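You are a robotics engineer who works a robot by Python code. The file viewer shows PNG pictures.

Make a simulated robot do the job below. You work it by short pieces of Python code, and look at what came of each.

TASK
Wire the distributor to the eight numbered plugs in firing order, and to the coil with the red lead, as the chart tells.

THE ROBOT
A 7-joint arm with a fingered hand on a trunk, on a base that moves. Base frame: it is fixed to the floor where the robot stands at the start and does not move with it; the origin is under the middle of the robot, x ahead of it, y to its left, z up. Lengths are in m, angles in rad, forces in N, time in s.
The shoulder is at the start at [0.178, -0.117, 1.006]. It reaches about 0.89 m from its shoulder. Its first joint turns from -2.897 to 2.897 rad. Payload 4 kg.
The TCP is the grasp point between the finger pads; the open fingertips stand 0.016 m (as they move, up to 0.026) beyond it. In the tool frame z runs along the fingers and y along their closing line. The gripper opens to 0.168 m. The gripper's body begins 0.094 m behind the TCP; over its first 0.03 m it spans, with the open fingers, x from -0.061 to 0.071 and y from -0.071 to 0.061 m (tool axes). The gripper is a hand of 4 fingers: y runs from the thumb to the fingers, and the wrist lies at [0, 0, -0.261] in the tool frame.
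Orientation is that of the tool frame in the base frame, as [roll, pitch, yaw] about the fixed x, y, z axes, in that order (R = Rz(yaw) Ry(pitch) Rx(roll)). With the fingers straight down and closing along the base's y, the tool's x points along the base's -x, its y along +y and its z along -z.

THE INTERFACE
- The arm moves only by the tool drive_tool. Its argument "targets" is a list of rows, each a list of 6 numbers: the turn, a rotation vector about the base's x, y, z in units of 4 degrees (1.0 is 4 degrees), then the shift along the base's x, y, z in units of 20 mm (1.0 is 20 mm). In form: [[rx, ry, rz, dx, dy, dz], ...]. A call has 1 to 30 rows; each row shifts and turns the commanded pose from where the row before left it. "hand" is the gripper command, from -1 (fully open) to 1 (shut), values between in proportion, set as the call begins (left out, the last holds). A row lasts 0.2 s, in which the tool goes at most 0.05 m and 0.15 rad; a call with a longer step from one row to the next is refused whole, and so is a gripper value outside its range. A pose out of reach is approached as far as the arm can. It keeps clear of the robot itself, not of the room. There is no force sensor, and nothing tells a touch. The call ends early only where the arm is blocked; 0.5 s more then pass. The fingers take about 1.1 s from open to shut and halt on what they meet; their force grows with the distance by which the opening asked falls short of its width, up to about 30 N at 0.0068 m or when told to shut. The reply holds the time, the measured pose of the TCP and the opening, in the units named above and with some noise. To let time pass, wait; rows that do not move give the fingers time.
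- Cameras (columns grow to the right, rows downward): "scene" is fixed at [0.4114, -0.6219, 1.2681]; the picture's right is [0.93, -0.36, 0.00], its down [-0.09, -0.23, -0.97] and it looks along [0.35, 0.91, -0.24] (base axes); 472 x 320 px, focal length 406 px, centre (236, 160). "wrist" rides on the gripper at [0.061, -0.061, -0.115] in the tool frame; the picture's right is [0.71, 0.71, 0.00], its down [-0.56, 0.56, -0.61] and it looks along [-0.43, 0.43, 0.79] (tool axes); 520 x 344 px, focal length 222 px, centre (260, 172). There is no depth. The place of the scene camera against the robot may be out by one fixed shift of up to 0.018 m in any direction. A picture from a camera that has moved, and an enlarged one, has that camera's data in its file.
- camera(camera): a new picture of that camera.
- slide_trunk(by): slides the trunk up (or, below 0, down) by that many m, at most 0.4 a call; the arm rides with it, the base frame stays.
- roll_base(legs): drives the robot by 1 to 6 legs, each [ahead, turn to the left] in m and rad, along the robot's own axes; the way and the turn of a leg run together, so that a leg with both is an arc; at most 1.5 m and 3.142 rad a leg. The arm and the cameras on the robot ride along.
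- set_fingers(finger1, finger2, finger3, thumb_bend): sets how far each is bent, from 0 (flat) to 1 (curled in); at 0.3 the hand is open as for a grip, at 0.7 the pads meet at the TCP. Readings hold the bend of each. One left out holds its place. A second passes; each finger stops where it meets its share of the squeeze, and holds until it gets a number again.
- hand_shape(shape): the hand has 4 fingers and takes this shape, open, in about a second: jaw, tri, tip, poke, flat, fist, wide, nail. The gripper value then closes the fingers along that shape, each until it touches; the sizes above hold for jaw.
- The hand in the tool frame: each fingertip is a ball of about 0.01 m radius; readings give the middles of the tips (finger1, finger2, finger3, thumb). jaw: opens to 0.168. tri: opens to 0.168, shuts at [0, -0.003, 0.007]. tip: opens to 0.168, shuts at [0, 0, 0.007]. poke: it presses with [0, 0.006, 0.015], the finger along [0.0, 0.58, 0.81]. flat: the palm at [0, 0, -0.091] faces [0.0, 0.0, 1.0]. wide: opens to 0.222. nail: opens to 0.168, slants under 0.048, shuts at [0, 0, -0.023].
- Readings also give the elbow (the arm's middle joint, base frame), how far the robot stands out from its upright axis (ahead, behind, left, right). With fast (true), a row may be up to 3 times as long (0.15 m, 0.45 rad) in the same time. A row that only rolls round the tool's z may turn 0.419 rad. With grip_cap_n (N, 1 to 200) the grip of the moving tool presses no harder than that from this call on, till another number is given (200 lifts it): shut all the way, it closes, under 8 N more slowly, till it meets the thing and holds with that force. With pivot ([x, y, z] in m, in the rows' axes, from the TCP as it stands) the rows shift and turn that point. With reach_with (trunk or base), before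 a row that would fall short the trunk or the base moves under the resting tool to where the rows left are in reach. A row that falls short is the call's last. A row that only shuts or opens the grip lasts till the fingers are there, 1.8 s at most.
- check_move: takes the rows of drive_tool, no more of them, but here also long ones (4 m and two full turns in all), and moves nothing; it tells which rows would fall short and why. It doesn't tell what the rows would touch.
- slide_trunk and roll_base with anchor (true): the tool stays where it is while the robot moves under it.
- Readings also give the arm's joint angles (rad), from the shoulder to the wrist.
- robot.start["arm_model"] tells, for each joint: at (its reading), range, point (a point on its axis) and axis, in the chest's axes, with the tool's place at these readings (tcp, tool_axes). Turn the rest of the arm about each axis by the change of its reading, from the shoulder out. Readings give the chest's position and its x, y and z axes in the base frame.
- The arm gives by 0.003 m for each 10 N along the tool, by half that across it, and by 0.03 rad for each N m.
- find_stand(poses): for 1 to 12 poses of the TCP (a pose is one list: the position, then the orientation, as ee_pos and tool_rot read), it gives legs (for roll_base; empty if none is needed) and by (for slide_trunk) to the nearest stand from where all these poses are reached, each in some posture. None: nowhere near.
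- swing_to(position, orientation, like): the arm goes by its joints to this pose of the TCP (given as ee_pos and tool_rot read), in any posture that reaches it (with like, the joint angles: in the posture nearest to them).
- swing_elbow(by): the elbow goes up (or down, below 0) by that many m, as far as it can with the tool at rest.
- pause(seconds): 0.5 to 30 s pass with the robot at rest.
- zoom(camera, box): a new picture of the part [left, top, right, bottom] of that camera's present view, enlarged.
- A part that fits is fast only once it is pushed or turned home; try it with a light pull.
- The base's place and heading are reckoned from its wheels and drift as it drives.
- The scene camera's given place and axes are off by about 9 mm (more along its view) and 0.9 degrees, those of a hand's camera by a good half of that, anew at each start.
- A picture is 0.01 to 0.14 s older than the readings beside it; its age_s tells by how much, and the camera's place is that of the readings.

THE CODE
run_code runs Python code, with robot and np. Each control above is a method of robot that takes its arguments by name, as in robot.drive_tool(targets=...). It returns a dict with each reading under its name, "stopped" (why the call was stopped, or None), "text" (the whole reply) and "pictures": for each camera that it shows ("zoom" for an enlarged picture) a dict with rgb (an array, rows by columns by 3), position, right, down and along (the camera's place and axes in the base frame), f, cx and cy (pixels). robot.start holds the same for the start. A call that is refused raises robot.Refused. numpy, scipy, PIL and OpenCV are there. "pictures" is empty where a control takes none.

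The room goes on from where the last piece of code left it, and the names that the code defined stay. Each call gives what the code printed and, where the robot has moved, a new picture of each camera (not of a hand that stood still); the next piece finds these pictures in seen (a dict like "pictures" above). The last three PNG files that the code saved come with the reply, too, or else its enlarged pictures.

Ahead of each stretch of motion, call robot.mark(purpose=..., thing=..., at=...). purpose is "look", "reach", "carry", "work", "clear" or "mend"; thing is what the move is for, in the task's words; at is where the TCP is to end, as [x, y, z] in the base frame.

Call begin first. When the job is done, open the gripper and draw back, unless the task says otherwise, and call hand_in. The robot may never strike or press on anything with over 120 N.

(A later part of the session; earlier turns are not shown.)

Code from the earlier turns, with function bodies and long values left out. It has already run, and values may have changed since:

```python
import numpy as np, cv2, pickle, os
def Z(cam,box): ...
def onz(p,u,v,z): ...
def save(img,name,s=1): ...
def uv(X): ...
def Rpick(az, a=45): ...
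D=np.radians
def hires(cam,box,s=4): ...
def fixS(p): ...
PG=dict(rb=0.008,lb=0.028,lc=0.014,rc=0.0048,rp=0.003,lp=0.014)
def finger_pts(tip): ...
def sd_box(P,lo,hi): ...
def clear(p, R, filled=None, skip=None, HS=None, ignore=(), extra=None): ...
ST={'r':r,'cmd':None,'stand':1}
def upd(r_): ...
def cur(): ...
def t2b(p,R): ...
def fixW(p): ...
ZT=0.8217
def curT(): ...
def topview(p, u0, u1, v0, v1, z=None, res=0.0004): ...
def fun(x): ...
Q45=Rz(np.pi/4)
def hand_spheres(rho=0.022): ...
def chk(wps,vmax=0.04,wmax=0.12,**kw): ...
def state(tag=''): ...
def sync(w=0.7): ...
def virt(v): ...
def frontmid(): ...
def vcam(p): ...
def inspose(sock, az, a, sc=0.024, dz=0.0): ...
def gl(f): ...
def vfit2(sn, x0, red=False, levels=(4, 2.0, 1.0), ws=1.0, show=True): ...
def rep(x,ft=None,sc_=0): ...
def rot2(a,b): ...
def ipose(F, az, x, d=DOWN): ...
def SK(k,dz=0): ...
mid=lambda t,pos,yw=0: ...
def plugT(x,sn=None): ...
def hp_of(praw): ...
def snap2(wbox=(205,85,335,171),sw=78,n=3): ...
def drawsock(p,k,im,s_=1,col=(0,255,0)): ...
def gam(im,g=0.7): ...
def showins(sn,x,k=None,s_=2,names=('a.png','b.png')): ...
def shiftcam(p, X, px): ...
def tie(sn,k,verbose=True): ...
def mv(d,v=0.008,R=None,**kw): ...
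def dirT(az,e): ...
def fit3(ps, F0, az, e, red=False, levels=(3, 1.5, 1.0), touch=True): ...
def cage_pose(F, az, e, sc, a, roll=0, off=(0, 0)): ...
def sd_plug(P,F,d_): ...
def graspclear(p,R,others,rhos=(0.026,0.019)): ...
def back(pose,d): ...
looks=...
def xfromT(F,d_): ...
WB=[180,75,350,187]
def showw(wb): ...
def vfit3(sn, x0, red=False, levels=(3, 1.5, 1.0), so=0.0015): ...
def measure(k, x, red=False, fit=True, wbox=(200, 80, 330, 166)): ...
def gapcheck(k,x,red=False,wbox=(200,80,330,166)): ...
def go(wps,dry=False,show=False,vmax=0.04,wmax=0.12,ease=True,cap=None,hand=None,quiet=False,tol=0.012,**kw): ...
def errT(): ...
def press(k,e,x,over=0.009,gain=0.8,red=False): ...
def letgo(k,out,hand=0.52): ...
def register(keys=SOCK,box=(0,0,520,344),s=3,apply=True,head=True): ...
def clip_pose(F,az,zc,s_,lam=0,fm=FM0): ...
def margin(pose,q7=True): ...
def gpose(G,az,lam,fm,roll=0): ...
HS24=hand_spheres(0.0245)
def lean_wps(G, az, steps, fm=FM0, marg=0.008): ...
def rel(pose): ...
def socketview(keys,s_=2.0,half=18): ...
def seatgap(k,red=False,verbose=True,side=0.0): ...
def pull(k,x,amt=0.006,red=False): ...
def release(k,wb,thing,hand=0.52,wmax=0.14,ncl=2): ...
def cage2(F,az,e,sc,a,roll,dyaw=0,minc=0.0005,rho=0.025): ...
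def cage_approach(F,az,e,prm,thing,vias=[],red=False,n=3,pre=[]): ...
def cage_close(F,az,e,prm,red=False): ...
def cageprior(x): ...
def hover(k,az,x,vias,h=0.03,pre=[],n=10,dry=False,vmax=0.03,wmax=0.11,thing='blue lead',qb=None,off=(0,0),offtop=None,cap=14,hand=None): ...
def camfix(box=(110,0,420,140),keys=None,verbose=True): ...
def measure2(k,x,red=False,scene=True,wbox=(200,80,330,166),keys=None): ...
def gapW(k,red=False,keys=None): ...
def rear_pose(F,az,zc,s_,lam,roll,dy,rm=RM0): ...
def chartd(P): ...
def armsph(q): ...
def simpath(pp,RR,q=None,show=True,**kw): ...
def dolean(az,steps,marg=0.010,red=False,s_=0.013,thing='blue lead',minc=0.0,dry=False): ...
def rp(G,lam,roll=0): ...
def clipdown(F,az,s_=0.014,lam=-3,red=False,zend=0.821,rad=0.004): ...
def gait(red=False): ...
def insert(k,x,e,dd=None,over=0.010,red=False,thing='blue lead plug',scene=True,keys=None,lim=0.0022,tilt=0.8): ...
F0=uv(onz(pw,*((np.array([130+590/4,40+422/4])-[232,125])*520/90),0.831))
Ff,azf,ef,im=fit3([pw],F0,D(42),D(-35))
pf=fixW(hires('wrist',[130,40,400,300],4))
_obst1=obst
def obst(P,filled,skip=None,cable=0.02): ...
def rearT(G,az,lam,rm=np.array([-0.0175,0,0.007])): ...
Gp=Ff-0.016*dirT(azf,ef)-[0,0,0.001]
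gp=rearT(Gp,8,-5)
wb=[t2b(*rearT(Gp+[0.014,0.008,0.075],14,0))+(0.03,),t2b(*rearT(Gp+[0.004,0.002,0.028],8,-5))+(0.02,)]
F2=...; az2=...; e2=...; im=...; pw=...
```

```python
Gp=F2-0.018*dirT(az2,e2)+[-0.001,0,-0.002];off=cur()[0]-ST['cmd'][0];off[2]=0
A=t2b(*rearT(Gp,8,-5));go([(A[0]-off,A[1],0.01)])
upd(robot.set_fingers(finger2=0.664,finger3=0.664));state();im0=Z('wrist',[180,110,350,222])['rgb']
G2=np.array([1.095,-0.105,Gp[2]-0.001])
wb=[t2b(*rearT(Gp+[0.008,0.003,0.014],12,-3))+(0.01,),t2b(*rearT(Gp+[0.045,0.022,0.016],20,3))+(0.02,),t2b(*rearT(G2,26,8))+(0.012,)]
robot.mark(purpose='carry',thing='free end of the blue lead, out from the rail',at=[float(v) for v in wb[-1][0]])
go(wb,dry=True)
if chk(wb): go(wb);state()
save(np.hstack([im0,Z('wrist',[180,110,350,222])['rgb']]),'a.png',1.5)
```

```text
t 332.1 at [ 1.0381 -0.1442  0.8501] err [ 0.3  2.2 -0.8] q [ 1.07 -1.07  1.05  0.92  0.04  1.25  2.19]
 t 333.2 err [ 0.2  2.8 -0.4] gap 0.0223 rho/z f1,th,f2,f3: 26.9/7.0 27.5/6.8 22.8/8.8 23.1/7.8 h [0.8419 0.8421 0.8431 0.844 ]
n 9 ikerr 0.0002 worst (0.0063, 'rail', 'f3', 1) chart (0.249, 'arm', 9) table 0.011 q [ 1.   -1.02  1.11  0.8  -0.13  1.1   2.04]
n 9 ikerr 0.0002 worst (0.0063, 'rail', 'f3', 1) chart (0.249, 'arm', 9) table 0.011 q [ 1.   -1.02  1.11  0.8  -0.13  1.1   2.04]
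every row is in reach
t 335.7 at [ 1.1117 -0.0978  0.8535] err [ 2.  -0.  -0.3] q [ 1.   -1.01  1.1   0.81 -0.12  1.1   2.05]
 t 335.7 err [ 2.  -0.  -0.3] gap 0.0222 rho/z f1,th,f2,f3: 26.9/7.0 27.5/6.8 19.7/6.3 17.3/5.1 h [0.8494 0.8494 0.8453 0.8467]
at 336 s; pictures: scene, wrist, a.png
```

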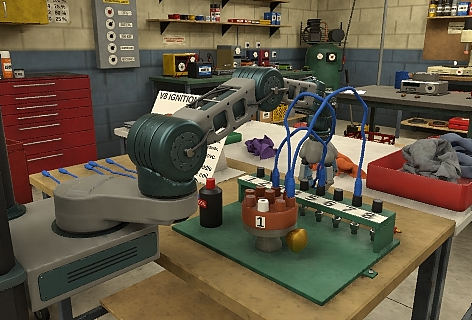

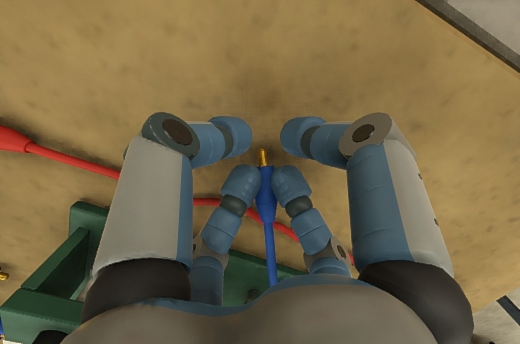

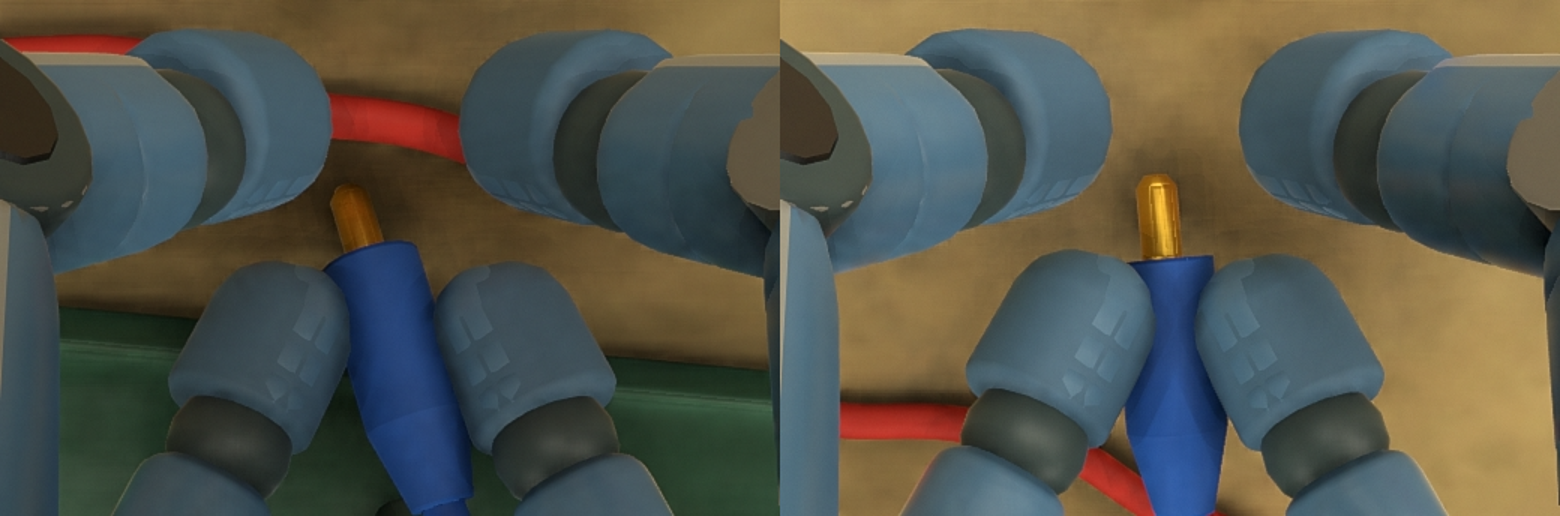

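```python
import inspect
state()
print(ST.keys())
pw,ps=looks(np.array([1.103,-0.101,ZT])) if False else (None,None)
```

```text
 t 335.7 err [ 2.  -0.  -0.3] gap 0.0222 rho/z f1,th,f2,f3: 26.9/7.0 27.5/6.8 19.7/6.3 17.3/5.1 h [0.8494 0.8494 0.8453 0.8467]
dict_keys(['r', 'cmd', 'stand', 'tt', 'ms', 'chart'])
at 336 s; pictures: none, as the robot has not moved
```

```python
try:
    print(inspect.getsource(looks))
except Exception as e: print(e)
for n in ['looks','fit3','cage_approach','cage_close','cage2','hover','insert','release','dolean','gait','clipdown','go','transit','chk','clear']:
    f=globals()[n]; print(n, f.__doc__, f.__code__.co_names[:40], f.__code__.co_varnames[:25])
pw,ps=looks(np.array([1.103,-0.101,ZT+0.008]))
```

```text
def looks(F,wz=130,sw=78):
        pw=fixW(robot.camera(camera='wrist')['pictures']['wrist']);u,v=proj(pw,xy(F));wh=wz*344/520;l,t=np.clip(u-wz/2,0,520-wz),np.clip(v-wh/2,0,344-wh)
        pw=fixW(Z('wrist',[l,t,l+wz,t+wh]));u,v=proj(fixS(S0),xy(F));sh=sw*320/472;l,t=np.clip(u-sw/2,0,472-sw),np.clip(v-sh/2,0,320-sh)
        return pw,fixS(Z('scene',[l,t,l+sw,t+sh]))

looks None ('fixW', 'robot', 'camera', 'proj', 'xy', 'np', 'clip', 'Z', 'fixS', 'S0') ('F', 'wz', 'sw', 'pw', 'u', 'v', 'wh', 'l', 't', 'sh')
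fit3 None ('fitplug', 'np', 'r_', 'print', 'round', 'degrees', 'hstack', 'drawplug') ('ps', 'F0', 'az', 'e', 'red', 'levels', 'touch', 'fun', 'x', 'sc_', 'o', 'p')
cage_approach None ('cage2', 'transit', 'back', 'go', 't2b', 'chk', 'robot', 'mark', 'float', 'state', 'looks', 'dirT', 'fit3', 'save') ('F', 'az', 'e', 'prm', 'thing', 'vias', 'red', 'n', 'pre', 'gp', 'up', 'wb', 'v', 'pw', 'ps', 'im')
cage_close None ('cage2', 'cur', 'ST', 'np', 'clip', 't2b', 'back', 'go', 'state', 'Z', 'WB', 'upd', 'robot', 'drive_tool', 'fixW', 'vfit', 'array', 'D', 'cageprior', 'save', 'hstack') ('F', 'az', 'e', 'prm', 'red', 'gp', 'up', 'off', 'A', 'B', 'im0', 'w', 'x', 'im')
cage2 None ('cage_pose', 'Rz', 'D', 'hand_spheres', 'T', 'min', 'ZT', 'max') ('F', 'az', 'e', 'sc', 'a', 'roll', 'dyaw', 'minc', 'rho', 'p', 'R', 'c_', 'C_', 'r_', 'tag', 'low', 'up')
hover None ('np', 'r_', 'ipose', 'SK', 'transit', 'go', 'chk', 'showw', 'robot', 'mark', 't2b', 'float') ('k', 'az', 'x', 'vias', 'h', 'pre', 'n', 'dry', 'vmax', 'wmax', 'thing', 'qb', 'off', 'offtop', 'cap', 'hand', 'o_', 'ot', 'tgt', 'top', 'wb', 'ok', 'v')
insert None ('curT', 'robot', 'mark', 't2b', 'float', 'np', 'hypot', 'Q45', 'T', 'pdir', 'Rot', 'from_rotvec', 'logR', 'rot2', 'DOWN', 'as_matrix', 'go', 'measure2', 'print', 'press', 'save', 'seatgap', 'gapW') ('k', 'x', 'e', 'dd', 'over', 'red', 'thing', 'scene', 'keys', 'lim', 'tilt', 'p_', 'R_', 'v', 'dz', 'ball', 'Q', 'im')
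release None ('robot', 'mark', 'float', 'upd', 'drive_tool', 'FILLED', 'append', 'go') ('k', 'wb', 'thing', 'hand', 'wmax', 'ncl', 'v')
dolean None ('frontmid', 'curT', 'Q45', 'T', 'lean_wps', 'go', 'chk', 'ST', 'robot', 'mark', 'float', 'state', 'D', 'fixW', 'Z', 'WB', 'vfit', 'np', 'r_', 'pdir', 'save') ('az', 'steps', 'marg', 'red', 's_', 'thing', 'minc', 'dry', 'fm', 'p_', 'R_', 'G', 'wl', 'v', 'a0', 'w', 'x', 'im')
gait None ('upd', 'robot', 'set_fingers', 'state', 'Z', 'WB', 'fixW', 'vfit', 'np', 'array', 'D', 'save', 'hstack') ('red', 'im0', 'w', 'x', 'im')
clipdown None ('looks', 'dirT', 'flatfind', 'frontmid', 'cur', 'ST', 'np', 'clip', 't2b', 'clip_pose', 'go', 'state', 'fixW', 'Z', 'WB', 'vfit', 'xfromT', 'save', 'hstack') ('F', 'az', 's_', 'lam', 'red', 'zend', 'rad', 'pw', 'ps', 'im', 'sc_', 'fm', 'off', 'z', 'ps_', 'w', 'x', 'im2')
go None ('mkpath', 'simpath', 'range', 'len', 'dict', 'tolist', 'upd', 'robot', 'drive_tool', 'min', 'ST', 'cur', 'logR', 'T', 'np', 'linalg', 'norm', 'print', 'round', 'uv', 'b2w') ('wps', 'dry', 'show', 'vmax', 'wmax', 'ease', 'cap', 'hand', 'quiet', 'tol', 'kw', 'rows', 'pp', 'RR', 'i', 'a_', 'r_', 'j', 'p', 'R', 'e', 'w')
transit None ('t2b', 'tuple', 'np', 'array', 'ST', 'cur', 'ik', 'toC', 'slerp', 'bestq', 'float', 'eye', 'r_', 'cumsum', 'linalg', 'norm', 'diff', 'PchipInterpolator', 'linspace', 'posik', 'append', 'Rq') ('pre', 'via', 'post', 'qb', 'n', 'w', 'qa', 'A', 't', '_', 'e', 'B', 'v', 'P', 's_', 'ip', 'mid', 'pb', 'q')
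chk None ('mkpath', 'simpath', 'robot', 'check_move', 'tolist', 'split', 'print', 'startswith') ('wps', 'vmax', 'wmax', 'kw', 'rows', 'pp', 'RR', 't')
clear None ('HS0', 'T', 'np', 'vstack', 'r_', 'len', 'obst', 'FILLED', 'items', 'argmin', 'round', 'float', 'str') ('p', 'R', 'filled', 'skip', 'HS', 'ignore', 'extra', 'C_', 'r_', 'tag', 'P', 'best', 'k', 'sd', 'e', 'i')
at 336 s; pictures: 1086_zoom.png, 1087_zoom.png
```

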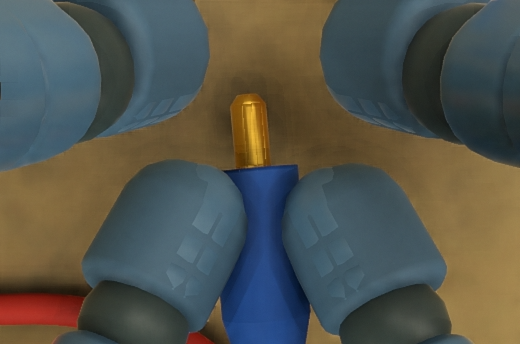

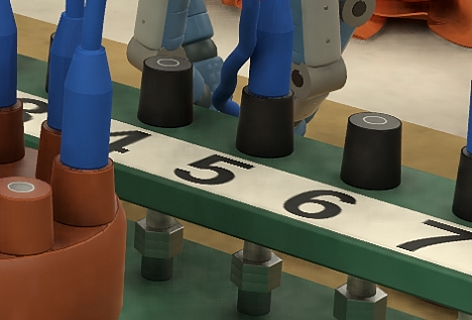

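```python
import textwrap
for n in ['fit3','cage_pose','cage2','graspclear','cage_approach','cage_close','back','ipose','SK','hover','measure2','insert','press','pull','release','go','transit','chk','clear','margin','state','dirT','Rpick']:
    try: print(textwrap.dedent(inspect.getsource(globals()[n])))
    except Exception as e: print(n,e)
```

```text
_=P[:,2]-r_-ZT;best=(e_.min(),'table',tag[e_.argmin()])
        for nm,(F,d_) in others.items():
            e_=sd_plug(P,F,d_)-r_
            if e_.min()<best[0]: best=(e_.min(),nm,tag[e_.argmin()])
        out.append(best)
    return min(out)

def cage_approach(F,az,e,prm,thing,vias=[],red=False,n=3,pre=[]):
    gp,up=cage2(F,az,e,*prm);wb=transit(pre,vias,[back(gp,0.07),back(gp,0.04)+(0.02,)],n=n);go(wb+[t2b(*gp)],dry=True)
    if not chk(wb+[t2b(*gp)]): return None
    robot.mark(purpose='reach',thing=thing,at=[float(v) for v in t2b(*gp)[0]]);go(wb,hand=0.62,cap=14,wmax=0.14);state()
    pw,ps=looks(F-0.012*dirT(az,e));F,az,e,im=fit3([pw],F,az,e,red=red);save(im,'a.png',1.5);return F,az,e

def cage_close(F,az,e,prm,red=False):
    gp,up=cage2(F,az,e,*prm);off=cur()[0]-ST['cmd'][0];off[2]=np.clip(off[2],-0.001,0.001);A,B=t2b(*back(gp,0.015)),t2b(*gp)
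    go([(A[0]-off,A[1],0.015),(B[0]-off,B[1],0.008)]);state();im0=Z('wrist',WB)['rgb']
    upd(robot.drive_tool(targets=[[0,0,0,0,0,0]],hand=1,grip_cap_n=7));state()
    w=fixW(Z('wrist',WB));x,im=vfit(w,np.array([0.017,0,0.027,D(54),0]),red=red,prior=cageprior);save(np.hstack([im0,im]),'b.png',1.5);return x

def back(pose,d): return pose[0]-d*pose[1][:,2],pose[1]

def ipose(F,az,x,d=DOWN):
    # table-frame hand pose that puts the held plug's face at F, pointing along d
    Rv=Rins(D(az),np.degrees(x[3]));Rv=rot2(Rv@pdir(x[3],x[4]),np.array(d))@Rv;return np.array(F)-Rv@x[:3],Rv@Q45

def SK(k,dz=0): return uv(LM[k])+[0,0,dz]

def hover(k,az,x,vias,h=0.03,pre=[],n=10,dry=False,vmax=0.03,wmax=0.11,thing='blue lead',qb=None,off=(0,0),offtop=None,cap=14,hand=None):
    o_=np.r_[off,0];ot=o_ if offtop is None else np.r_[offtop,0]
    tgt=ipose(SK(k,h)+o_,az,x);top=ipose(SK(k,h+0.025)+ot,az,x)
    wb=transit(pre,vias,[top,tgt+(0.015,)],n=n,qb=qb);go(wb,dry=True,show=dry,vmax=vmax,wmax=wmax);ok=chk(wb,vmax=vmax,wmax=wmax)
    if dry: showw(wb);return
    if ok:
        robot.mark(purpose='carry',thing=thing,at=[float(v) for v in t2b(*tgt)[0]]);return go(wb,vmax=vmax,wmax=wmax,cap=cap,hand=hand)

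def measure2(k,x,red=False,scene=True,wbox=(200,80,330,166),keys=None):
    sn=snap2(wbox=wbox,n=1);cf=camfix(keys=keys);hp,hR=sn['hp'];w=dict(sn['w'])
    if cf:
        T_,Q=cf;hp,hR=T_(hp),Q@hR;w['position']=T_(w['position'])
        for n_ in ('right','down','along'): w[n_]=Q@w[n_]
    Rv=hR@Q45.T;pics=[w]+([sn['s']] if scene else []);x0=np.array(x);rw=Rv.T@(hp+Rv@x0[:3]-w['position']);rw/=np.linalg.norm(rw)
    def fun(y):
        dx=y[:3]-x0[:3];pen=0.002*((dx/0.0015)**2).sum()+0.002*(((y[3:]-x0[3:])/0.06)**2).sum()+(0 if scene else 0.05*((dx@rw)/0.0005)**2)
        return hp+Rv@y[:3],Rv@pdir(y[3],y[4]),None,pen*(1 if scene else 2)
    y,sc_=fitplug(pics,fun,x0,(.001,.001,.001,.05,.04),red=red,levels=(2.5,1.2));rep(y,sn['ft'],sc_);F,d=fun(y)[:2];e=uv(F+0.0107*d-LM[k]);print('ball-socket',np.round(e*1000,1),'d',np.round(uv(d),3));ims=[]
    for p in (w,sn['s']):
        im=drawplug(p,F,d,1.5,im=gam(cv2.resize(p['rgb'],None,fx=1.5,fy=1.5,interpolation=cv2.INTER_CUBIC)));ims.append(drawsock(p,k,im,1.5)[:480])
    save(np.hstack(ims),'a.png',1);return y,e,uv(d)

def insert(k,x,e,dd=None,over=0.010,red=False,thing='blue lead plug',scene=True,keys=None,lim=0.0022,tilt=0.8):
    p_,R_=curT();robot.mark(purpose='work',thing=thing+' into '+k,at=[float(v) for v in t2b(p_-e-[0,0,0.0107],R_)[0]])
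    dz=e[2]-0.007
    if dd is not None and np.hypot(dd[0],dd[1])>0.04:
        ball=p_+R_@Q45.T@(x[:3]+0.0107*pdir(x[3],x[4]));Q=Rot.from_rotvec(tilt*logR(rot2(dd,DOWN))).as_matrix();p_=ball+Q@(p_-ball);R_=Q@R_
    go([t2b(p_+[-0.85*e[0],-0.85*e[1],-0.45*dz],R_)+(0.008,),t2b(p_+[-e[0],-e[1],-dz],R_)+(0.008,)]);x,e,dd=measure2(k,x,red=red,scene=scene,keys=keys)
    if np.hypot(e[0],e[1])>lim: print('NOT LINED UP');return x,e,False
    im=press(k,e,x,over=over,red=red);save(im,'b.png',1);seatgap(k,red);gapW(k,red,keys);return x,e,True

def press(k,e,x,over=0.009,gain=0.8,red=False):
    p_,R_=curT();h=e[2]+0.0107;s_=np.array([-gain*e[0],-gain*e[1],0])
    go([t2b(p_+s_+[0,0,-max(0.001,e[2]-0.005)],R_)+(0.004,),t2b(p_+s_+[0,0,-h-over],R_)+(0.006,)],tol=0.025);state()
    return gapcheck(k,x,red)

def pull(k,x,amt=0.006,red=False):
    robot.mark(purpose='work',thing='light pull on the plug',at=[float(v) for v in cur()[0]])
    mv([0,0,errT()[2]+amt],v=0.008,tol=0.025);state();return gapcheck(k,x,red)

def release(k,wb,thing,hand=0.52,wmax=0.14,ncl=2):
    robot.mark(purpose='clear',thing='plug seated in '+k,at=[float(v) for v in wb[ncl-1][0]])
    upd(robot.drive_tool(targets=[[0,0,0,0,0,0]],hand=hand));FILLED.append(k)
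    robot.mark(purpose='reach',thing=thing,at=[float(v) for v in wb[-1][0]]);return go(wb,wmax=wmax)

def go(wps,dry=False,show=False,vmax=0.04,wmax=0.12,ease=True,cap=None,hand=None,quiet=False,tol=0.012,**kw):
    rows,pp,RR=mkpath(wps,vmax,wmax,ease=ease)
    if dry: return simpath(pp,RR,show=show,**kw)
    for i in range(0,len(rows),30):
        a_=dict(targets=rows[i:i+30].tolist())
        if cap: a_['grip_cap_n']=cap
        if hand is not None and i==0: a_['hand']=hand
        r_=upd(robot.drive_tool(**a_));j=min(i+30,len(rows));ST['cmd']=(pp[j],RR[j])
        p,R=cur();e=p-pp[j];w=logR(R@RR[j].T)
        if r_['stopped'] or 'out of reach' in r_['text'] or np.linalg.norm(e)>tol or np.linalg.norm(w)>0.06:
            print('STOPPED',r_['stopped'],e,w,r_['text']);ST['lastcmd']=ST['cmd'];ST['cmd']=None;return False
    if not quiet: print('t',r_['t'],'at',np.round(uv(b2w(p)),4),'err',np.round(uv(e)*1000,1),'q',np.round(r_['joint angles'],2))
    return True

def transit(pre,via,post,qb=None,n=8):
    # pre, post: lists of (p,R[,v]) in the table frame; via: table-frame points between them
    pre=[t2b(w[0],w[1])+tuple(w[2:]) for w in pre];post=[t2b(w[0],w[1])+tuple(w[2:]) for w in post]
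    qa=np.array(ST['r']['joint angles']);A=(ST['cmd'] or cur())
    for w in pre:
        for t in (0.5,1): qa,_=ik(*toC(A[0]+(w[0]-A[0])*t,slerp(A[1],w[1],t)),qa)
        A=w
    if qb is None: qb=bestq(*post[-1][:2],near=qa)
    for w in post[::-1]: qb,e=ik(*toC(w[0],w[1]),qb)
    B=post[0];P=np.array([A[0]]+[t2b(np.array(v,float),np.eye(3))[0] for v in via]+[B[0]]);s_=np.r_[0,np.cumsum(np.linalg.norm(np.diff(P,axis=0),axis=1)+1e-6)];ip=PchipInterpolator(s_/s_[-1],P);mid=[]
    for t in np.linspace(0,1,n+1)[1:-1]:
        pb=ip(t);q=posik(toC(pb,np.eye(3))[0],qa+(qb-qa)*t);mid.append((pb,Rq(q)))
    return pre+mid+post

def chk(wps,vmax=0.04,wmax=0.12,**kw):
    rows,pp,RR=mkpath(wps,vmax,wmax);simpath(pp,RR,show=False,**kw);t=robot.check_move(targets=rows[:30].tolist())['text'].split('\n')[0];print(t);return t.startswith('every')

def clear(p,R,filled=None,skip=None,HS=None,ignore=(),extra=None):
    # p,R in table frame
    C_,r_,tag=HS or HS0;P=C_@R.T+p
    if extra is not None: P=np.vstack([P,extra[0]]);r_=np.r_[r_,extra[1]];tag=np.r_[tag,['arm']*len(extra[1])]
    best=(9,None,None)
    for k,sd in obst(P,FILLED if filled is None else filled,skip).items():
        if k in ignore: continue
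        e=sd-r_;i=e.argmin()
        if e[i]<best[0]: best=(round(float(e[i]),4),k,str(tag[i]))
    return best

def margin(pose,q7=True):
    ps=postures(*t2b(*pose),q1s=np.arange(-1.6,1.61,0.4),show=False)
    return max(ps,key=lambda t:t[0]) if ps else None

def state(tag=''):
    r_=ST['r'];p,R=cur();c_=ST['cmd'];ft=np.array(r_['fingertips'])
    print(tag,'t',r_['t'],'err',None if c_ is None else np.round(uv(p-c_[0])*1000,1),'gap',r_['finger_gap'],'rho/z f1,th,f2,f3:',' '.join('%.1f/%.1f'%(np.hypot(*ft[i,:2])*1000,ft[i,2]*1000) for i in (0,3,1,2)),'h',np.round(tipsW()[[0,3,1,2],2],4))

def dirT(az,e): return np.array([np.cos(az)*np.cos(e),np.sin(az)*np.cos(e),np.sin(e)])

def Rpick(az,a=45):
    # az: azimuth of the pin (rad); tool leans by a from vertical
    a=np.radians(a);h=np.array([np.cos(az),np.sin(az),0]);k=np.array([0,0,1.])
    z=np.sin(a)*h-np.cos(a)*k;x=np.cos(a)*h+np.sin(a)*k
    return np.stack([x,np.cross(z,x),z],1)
at 336 s; pictures: none, as the robot has not moved
```

```python
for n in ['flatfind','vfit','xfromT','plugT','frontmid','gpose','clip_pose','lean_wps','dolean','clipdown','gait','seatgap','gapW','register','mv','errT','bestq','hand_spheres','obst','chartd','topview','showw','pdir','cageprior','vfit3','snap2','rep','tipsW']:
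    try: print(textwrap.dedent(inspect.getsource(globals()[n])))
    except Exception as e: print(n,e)
print(PG if 'PG' in globals() else None)
```

```text
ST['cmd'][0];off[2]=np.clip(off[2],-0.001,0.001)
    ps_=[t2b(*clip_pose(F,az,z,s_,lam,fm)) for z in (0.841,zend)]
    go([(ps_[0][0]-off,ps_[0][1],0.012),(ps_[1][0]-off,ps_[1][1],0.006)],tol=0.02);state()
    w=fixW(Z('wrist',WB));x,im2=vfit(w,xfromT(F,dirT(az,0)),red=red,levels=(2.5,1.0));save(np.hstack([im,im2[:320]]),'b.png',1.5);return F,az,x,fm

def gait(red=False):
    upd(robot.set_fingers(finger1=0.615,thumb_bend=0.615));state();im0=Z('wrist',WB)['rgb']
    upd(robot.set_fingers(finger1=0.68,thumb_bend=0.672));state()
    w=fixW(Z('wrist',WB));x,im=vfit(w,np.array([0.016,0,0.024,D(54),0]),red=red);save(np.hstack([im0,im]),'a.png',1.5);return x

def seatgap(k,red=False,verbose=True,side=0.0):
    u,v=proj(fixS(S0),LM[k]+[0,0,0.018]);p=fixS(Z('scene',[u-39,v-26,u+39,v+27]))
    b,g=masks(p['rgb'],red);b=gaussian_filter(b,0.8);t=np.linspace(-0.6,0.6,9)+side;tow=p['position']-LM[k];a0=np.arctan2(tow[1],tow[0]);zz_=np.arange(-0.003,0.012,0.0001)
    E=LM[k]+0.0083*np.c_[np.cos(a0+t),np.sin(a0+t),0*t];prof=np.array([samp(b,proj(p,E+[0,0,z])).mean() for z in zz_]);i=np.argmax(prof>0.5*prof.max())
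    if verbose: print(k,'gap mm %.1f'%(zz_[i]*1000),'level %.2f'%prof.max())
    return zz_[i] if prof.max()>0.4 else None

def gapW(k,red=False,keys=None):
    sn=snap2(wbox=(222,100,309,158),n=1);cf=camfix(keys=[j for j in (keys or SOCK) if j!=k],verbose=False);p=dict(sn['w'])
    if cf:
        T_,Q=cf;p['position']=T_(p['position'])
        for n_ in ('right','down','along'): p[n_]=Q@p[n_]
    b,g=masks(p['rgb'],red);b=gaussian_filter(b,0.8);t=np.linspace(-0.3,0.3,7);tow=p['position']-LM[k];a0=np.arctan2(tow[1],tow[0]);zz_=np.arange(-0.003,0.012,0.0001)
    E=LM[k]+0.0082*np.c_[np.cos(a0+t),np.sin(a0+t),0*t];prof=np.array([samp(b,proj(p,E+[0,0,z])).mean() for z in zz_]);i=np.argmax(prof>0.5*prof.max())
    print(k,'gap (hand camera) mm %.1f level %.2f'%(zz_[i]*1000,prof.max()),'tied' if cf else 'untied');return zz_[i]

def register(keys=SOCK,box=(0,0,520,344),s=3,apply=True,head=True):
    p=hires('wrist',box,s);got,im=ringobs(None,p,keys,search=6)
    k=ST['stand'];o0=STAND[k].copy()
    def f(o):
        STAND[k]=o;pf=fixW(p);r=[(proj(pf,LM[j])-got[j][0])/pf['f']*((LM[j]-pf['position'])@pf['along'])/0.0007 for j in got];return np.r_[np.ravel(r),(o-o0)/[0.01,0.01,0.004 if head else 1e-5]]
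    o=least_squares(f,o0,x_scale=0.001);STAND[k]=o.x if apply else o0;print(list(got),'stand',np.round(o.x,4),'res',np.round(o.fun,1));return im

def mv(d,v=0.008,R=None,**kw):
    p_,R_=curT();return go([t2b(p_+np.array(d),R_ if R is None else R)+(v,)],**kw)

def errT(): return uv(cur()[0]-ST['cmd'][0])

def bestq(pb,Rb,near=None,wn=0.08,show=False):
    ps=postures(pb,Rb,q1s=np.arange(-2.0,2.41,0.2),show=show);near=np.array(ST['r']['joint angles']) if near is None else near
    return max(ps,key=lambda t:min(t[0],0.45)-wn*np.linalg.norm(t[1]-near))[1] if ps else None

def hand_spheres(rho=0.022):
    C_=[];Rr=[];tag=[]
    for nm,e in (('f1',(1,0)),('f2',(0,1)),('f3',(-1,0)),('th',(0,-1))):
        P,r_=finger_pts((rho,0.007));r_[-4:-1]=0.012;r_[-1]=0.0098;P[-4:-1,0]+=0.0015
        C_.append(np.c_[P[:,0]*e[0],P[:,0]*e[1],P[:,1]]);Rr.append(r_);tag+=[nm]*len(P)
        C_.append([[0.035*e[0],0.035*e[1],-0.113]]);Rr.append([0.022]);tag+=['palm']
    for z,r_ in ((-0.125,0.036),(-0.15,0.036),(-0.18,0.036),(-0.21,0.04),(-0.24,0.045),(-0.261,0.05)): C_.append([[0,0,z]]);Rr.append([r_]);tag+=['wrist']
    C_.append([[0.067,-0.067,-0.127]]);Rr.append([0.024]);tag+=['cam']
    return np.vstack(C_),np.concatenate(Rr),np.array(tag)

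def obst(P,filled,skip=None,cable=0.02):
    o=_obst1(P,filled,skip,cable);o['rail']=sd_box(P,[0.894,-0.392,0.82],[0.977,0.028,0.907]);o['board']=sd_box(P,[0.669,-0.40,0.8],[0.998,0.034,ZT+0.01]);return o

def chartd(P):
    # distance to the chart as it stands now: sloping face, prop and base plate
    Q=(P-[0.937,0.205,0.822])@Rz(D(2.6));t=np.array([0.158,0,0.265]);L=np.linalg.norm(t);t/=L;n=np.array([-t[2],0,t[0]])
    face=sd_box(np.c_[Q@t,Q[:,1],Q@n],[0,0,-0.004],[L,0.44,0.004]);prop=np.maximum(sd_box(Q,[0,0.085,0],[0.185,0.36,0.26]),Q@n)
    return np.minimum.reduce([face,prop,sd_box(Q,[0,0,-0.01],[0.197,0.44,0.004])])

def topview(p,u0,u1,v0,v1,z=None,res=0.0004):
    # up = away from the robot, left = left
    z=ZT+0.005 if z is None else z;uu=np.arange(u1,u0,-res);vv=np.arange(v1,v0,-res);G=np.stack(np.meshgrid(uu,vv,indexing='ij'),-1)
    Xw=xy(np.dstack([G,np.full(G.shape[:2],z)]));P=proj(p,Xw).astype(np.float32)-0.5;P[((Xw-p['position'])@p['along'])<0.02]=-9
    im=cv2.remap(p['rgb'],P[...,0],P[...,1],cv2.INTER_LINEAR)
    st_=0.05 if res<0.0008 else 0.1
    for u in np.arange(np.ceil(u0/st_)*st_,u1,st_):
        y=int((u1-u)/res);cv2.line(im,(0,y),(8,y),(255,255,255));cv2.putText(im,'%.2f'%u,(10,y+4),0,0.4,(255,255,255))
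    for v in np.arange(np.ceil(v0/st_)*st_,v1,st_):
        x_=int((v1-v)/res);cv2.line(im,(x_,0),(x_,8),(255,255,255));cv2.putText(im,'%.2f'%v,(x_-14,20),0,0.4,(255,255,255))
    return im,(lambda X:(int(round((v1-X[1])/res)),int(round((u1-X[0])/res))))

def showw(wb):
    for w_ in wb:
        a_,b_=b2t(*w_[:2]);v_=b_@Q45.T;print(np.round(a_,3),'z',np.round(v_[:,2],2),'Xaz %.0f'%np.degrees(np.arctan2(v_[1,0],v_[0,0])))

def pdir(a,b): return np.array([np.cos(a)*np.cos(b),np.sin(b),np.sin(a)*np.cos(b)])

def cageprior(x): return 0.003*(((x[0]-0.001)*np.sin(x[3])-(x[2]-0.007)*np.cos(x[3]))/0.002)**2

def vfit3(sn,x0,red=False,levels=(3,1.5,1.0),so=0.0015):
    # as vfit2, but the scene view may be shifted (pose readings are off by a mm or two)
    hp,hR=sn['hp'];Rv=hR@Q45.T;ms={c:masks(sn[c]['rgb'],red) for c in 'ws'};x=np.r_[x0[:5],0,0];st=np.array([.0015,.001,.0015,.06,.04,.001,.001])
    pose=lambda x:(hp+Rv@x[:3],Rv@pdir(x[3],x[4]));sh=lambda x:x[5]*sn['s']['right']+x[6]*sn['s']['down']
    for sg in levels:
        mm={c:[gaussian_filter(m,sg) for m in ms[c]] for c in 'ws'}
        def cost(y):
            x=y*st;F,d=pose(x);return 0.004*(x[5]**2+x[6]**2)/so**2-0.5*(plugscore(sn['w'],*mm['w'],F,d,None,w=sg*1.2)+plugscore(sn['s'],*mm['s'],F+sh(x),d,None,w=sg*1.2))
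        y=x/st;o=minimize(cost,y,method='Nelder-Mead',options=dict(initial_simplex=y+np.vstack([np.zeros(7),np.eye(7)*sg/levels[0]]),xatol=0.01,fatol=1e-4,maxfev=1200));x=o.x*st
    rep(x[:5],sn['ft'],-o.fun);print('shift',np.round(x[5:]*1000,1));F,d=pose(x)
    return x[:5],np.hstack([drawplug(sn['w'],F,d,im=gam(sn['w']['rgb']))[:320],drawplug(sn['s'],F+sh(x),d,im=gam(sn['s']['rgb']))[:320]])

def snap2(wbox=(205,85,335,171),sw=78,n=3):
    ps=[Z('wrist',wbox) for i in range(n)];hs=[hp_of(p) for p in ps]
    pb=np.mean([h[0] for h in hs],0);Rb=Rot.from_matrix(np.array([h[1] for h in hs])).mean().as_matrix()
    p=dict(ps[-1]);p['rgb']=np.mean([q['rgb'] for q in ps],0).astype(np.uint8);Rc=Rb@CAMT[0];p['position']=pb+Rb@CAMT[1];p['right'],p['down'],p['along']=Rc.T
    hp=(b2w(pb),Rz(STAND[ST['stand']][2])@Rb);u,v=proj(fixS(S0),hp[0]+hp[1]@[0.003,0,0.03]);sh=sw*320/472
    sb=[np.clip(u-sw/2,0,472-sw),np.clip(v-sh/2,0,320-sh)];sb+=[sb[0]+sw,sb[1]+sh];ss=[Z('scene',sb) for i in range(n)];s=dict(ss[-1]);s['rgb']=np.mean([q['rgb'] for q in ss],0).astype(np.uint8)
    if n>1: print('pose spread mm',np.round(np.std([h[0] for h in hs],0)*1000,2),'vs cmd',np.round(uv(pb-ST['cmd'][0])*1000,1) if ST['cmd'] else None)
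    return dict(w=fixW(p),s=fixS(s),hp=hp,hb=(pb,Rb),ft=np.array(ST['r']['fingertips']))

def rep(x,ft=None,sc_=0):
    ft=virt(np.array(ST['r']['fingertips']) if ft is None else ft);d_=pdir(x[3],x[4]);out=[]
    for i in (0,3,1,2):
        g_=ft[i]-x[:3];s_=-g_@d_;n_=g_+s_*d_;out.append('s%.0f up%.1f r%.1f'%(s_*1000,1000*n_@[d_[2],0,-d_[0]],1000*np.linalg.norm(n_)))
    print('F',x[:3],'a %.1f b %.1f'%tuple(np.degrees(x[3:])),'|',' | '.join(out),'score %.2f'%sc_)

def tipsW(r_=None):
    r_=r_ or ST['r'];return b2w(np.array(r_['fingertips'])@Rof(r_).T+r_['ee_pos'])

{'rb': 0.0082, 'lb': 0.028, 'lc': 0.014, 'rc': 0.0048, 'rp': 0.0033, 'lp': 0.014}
at 336 s; pictures: none, as the robot has not moved
```

```python
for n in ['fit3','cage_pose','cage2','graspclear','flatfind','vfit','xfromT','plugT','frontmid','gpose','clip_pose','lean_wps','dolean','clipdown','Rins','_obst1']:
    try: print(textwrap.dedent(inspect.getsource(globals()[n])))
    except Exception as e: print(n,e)
```

```text
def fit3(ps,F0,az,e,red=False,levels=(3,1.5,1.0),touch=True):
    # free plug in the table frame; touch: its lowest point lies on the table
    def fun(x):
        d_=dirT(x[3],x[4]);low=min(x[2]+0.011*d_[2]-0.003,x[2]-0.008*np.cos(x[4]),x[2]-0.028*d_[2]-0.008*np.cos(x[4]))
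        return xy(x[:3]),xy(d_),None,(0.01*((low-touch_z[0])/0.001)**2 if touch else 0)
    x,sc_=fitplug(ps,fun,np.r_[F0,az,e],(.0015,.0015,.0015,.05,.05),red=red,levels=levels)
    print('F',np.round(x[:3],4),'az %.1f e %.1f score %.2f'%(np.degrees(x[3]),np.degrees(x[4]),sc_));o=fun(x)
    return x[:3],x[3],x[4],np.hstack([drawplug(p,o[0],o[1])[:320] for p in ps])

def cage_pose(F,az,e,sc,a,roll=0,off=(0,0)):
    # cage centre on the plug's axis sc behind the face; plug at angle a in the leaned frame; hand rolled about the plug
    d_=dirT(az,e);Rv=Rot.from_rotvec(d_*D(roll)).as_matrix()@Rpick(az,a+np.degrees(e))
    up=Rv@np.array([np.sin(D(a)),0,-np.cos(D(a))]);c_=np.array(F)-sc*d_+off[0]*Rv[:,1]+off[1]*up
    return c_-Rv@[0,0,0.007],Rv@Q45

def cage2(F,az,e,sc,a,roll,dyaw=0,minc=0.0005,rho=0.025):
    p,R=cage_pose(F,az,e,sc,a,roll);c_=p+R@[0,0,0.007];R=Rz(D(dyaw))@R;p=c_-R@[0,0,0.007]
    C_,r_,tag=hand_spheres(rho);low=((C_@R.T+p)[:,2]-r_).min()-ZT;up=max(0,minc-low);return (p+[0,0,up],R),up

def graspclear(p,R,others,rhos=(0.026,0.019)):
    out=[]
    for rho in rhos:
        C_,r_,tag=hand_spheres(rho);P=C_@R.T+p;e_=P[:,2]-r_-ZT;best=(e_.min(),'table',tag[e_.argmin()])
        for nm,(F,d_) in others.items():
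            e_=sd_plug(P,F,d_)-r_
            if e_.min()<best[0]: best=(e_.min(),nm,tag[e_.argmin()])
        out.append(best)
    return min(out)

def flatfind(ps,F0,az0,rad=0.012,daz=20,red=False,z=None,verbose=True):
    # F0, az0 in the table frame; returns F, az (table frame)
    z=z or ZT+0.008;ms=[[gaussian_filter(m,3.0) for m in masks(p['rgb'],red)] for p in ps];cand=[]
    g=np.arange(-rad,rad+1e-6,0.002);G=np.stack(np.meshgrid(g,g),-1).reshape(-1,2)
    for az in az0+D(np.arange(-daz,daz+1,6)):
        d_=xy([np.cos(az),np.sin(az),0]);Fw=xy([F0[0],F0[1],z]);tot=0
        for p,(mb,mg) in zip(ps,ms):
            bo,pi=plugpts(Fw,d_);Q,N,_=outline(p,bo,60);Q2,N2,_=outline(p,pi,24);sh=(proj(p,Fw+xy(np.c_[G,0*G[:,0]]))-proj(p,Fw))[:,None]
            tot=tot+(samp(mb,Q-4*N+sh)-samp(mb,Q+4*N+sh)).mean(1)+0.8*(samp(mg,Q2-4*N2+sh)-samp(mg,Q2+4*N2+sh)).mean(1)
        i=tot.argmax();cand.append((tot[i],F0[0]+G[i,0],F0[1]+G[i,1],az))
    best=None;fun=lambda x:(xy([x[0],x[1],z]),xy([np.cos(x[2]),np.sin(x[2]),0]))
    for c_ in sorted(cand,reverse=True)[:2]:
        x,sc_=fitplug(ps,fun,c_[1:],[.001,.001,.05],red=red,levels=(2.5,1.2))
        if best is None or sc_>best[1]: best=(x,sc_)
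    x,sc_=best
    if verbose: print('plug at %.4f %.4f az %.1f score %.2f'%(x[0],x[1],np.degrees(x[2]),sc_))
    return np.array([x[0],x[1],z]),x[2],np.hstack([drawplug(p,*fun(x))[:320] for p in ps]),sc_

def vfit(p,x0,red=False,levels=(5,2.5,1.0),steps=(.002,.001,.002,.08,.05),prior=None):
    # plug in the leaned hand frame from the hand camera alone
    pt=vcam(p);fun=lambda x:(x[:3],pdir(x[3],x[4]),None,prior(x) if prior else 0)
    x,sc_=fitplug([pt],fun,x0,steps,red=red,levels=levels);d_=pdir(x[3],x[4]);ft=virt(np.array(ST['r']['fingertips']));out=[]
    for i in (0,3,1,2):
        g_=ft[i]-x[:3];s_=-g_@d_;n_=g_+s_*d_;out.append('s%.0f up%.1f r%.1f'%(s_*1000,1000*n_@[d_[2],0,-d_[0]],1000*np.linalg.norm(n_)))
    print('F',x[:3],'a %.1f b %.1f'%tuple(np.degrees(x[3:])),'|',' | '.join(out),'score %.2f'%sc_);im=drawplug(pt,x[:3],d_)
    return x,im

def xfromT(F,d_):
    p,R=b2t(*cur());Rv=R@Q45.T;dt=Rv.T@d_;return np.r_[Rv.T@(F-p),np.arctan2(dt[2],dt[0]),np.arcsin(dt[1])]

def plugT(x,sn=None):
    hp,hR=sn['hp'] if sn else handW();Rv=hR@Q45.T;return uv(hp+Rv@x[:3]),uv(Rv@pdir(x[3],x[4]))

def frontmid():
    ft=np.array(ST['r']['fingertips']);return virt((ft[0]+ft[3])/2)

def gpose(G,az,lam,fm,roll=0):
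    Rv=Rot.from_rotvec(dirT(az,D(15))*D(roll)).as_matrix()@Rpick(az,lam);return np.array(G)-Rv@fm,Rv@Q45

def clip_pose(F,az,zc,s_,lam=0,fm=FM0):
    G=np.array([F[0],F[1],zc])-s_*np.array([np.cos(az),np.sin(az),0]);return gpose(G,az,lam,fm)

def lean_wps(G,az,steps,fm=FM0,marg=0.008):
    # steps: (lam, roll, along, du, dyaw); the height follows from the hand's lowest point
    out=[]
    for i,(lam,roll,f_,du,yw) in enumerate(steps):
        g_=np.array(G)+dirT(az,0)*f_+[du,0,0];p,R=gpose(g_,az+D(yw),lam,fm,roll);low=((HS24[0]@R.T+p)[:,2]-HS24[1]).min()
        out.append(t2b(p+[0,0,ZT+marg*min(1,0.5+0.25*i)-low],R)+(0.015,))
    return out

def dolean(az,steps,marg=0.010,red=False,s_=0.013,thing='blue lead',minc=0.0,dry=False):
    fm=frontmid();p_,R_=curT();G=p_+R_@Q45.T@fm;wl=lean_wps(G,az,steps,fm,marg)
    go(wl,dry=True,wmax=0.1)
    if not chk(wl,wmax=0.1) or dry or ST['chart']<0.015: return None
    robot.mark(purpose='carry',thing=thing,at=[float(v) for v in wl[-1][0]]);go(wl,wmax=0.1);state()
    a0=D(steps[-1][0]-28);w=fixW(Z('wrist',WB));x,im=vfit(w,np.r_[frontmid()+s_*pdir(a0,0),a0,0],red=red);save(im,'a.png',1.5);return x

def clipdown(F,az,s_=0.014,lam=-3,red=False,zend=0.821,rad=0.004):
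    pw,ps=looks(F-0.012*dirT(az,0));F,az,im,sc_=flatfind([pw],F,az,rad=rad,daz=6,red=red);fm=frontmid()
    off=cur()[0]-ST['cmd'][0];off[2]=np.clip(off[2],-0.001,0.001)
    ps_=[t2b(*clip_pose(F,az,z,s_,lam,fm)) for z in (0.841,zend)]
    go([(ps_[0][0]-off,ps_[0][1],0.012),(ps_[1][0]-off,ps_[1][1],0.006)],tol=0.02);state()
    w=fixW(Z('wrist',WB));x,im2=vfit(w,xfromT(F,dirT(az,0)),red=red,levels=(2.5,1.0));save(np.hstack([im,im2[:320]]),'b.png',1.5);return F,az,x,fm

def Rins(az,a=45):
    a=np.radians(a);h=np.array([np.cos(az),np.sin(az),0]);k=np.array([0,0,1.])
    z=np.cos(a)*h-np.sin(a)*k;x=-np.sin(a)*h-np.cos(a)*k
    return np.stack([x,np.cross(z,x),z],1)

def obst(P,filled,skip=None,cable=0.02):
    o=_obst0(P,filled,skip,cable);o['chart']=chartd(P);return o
at 336 s; pictures: none, as the robot has not moved
```

```python
w=fixW(Z('wrist',WB))
for e0 in (-5,-20):
    F_,az_,e_,im=fit3([w],np.array([1.103,-0.101,ZT+0.01]),D(28),D(e0))
    x_=xfromT(F_,dirT(az_,e_));rep(x_)
save(im,'a.png',1.5)
pf=hires('wrist',(0,0,520,344),2)
pf=fixW(pf)
save(pf['rgb'],'b.png',1)
ps=fixS(hires('scene',(0,0,472,320),2));save(ps['rgb'],'c.png',1)
```

```text
F [ 1.1031 -0.0983  0.8297] az 23.3 e -27.9 score 0.20
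F [-0.0112 -0.0034  0.0224] a 36.0 b 2.0 | s-16 up30.5 r37.3 | s-15 up30.5 r34.8 | s11 up11.2 r20.8 | s11 up13.3 r15.8 score 0.00
F [ 1.1031 -0.0983  0.8298] az 23.4 e -27.9 score 0.20
F [-0.0111 -0.0034  0.0223] a 36.0 b 1.9 | s-16 up30.4 r37.2 | s-15 up30.4 r34.7 | s11 up11.2 r20.7 | s11 up13.2 r15.7 score 0.00
at 336 s; pictures: a.png, b.png, c.png
```

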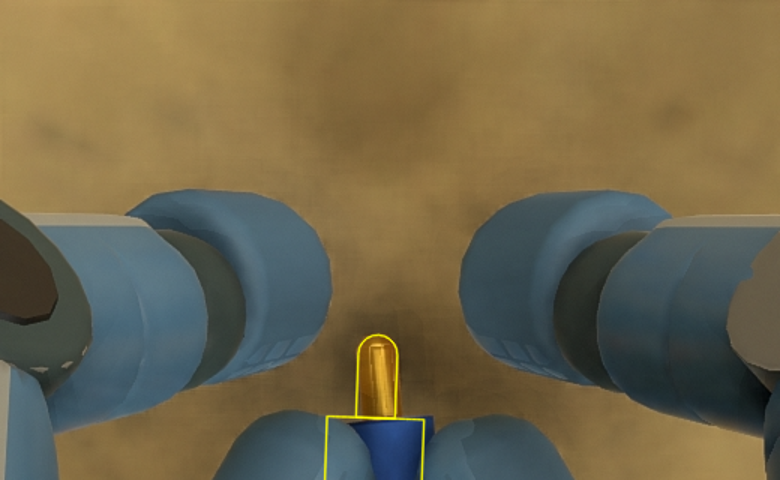

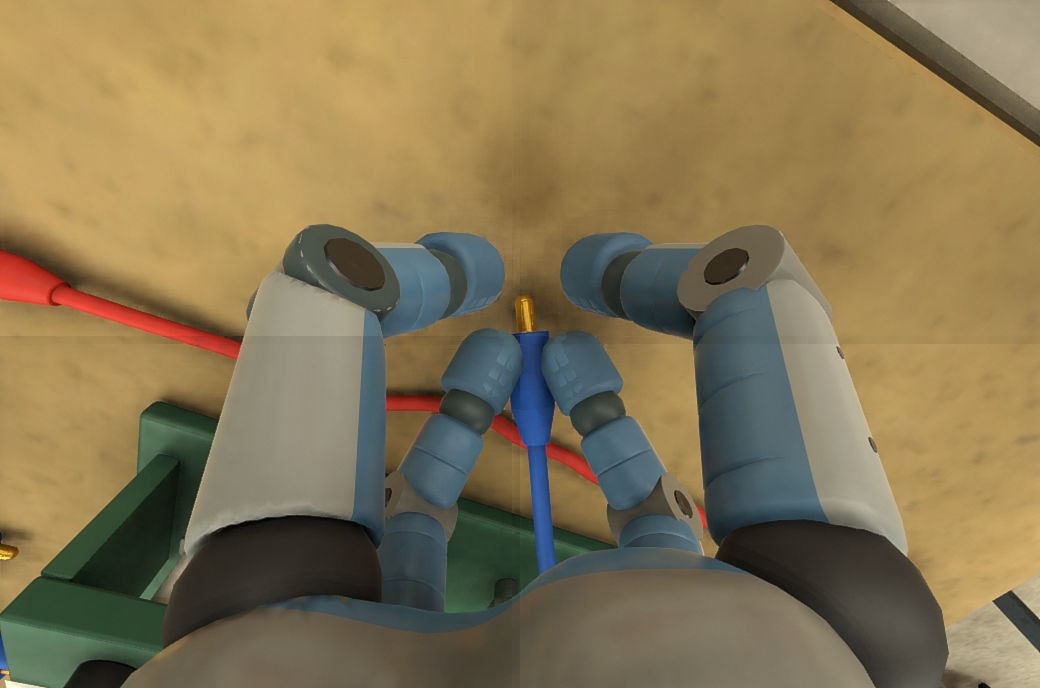

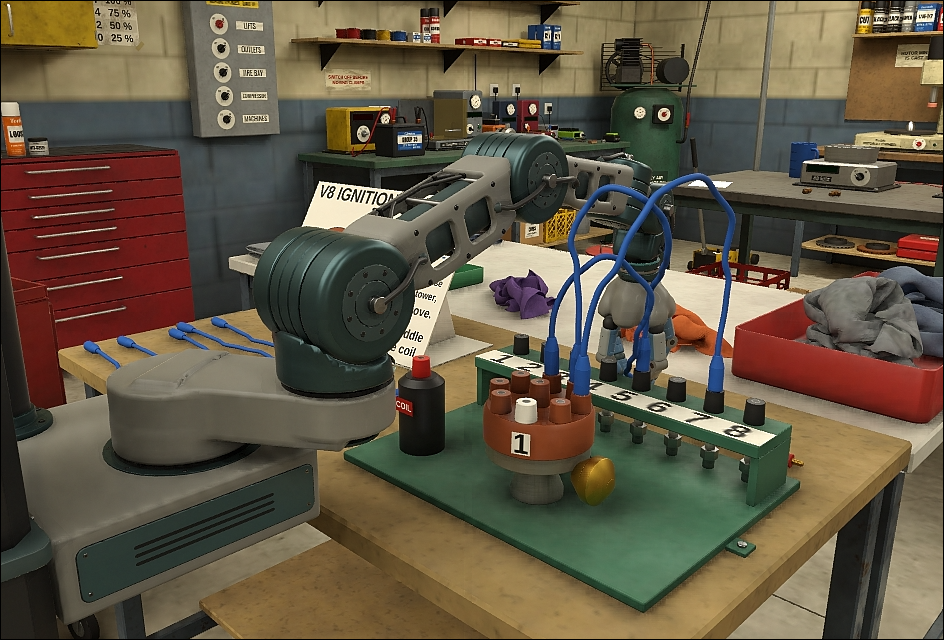

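```python
robot.mark(purpose='mend',thing='free plug of the blue lead from tower 4',at=[float(v) for v in t2b(np.array([1.10,-0.103,0.862]),np.eye(3))[0]])
p_,R_=curT()
Rv=Rpick(D(26),16)
go([t2b(np.array([1.098,-0.104,0.866]),Rv@Q45)+(0.008,)],dry=True)
upd(robot.drive_tool(targets=[[0,0,0,0,0,0]],hand=0.56));state()
pw,ps=looks(np.array([1.09,-0.105,ZT+0.012]))
F_,az_,e_,im=fit3([pw],np.array([1.103,-0.101,ZT+0.008]),D(28),D(-20));save(im,'a.png',1.5)
```

```text
n 4 ikerr 0.0002 worst (0.0453, 'rail', 'f3', 4) chart (0.249, 'arm', 0) table 0.013 q [ 1.22 -1.22  1.02  0.95 -0.2   0.91  2.08]
 t 336.8 err [ 2.3  0.1 -0.5] gap 0.0365 rho/z f1,th,f2,f3: 28.4/6.3 27.7/6.9 27.6/7.1 27.9/7.0 h [0.85   0.8492 0.8436 0.8434]
F [ 1.0984 -0.1037  0.8286] az 28.8 e -25.4 score 0.48
at 337 s; pictures: scene, wrist, a.png
```

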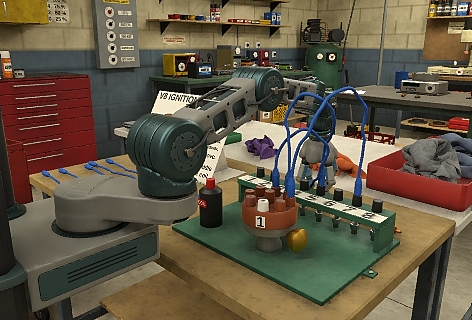

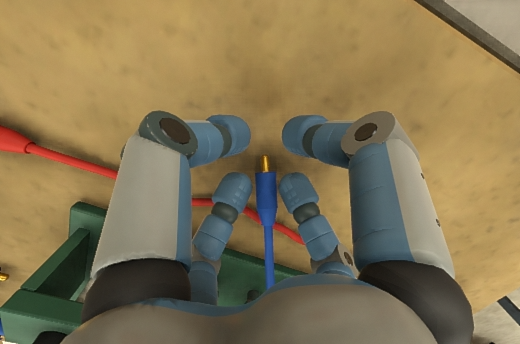

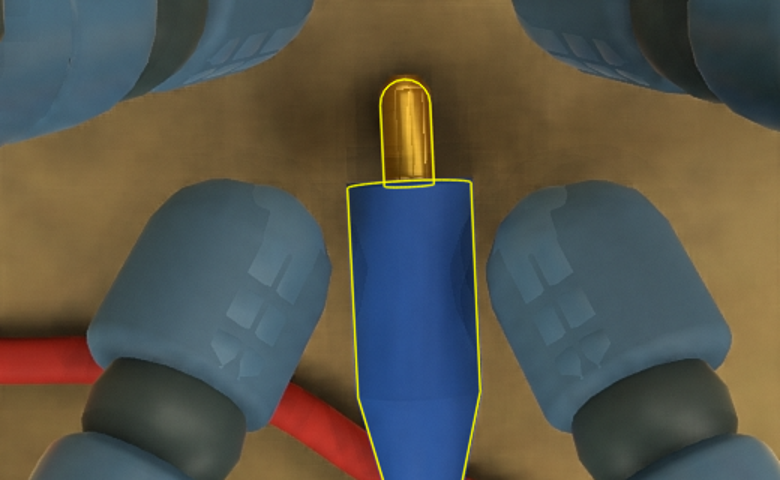

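```python
F,az,e=F_,az_,e_
pf=fixW(hires('wrist',(100,100,420,310),3))
im,px=topview(pf,0.98,1.15,-0.2,-0.02,z=ZT+0.003,res=0.00025)
for sc,a in ((0.026,48),(0.024,52),(0.022,55),(0.026,55),(0.024,60)):
    for roll in (0,):
        gp,up=cage2(F,az,e,sc,a,roll,0)
        m=margin(gp)
        tips=[gp[0]+gp[1]@np.array([0.025*c,0.025*s,0.007]) for c,s in ((1,0),(0,-1),(0,1),(-1,0))]
        print(sc,a,'up',round(up,4),'p',np.round(gp[0],4),'clear',clear(*gp,HS=hand_spheres(0.026)),'m',None if m is None else (round(m[0],2),np.round(m[1],2)),'tips z',np.round([t[2] for t in tips],4))
        if (sc,a)==(0.024,52):
            for t in tips: cv2.circle(im,px(t),40,(255,255,0),1)
save(im,'a.png',1)
```

```text
0.026 48 up 0 p [ 1.0755 -0.1163  0.8462] clear (0.0011, 'table', 'f2') m (np.float64(1.04), array([ 1.2 , -1.12,  0.86,  1.36, -0.25,  0.57,  1.96])) tips z [0.8465 0.8465 0.8329 0.8329]
0.024 52 up 0.0011 p [ 1.0766 -0.1157  0.8462] clear (0.0002, 'table', 'f2') m (np.float64(1.06), array([ 1.2 , -1.1 ,  0.83,  1.45, -0.28,  0.45,  1.94])) tips z [0.8478 0.8478 0.832  0.832 ]
0.022 55 up 0.0027 p [ 1.0779 -0.115   0.8468] clear (0.0002, 'table', 'f2') m (np.float64(1.06), array([ 1.2 , -1.08,  0.82,  1.5 , -0.31,  0.37,  1.92])) tips z [0.8495 0.8495 0.832  0.832 ]
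0.026 55 up 0.001 p [ 1.0748 -0.1167  0.8468] clear (0.0002, 'table', 'f2') m (np.float64(1.04), array([ 1.2 , -1.08,  0.81,  1.52, -0.31,  0.36,  1.92])) tips z [0.8495 0.8495 0.832  0.832 ]
0.024 60 up 0.0032 p [ 1.0759 -0.1161  0.8478] clear (0.0001, 'table', 'f2') m (np.float64(0.96), array([ 1.2 , -1.05,  0.79,  1.61, -0.36,  0.23,  1.88])) tips z [0.8521 0.8521 0.832  0.832 ]
at 337 s; pictures: a.png
```

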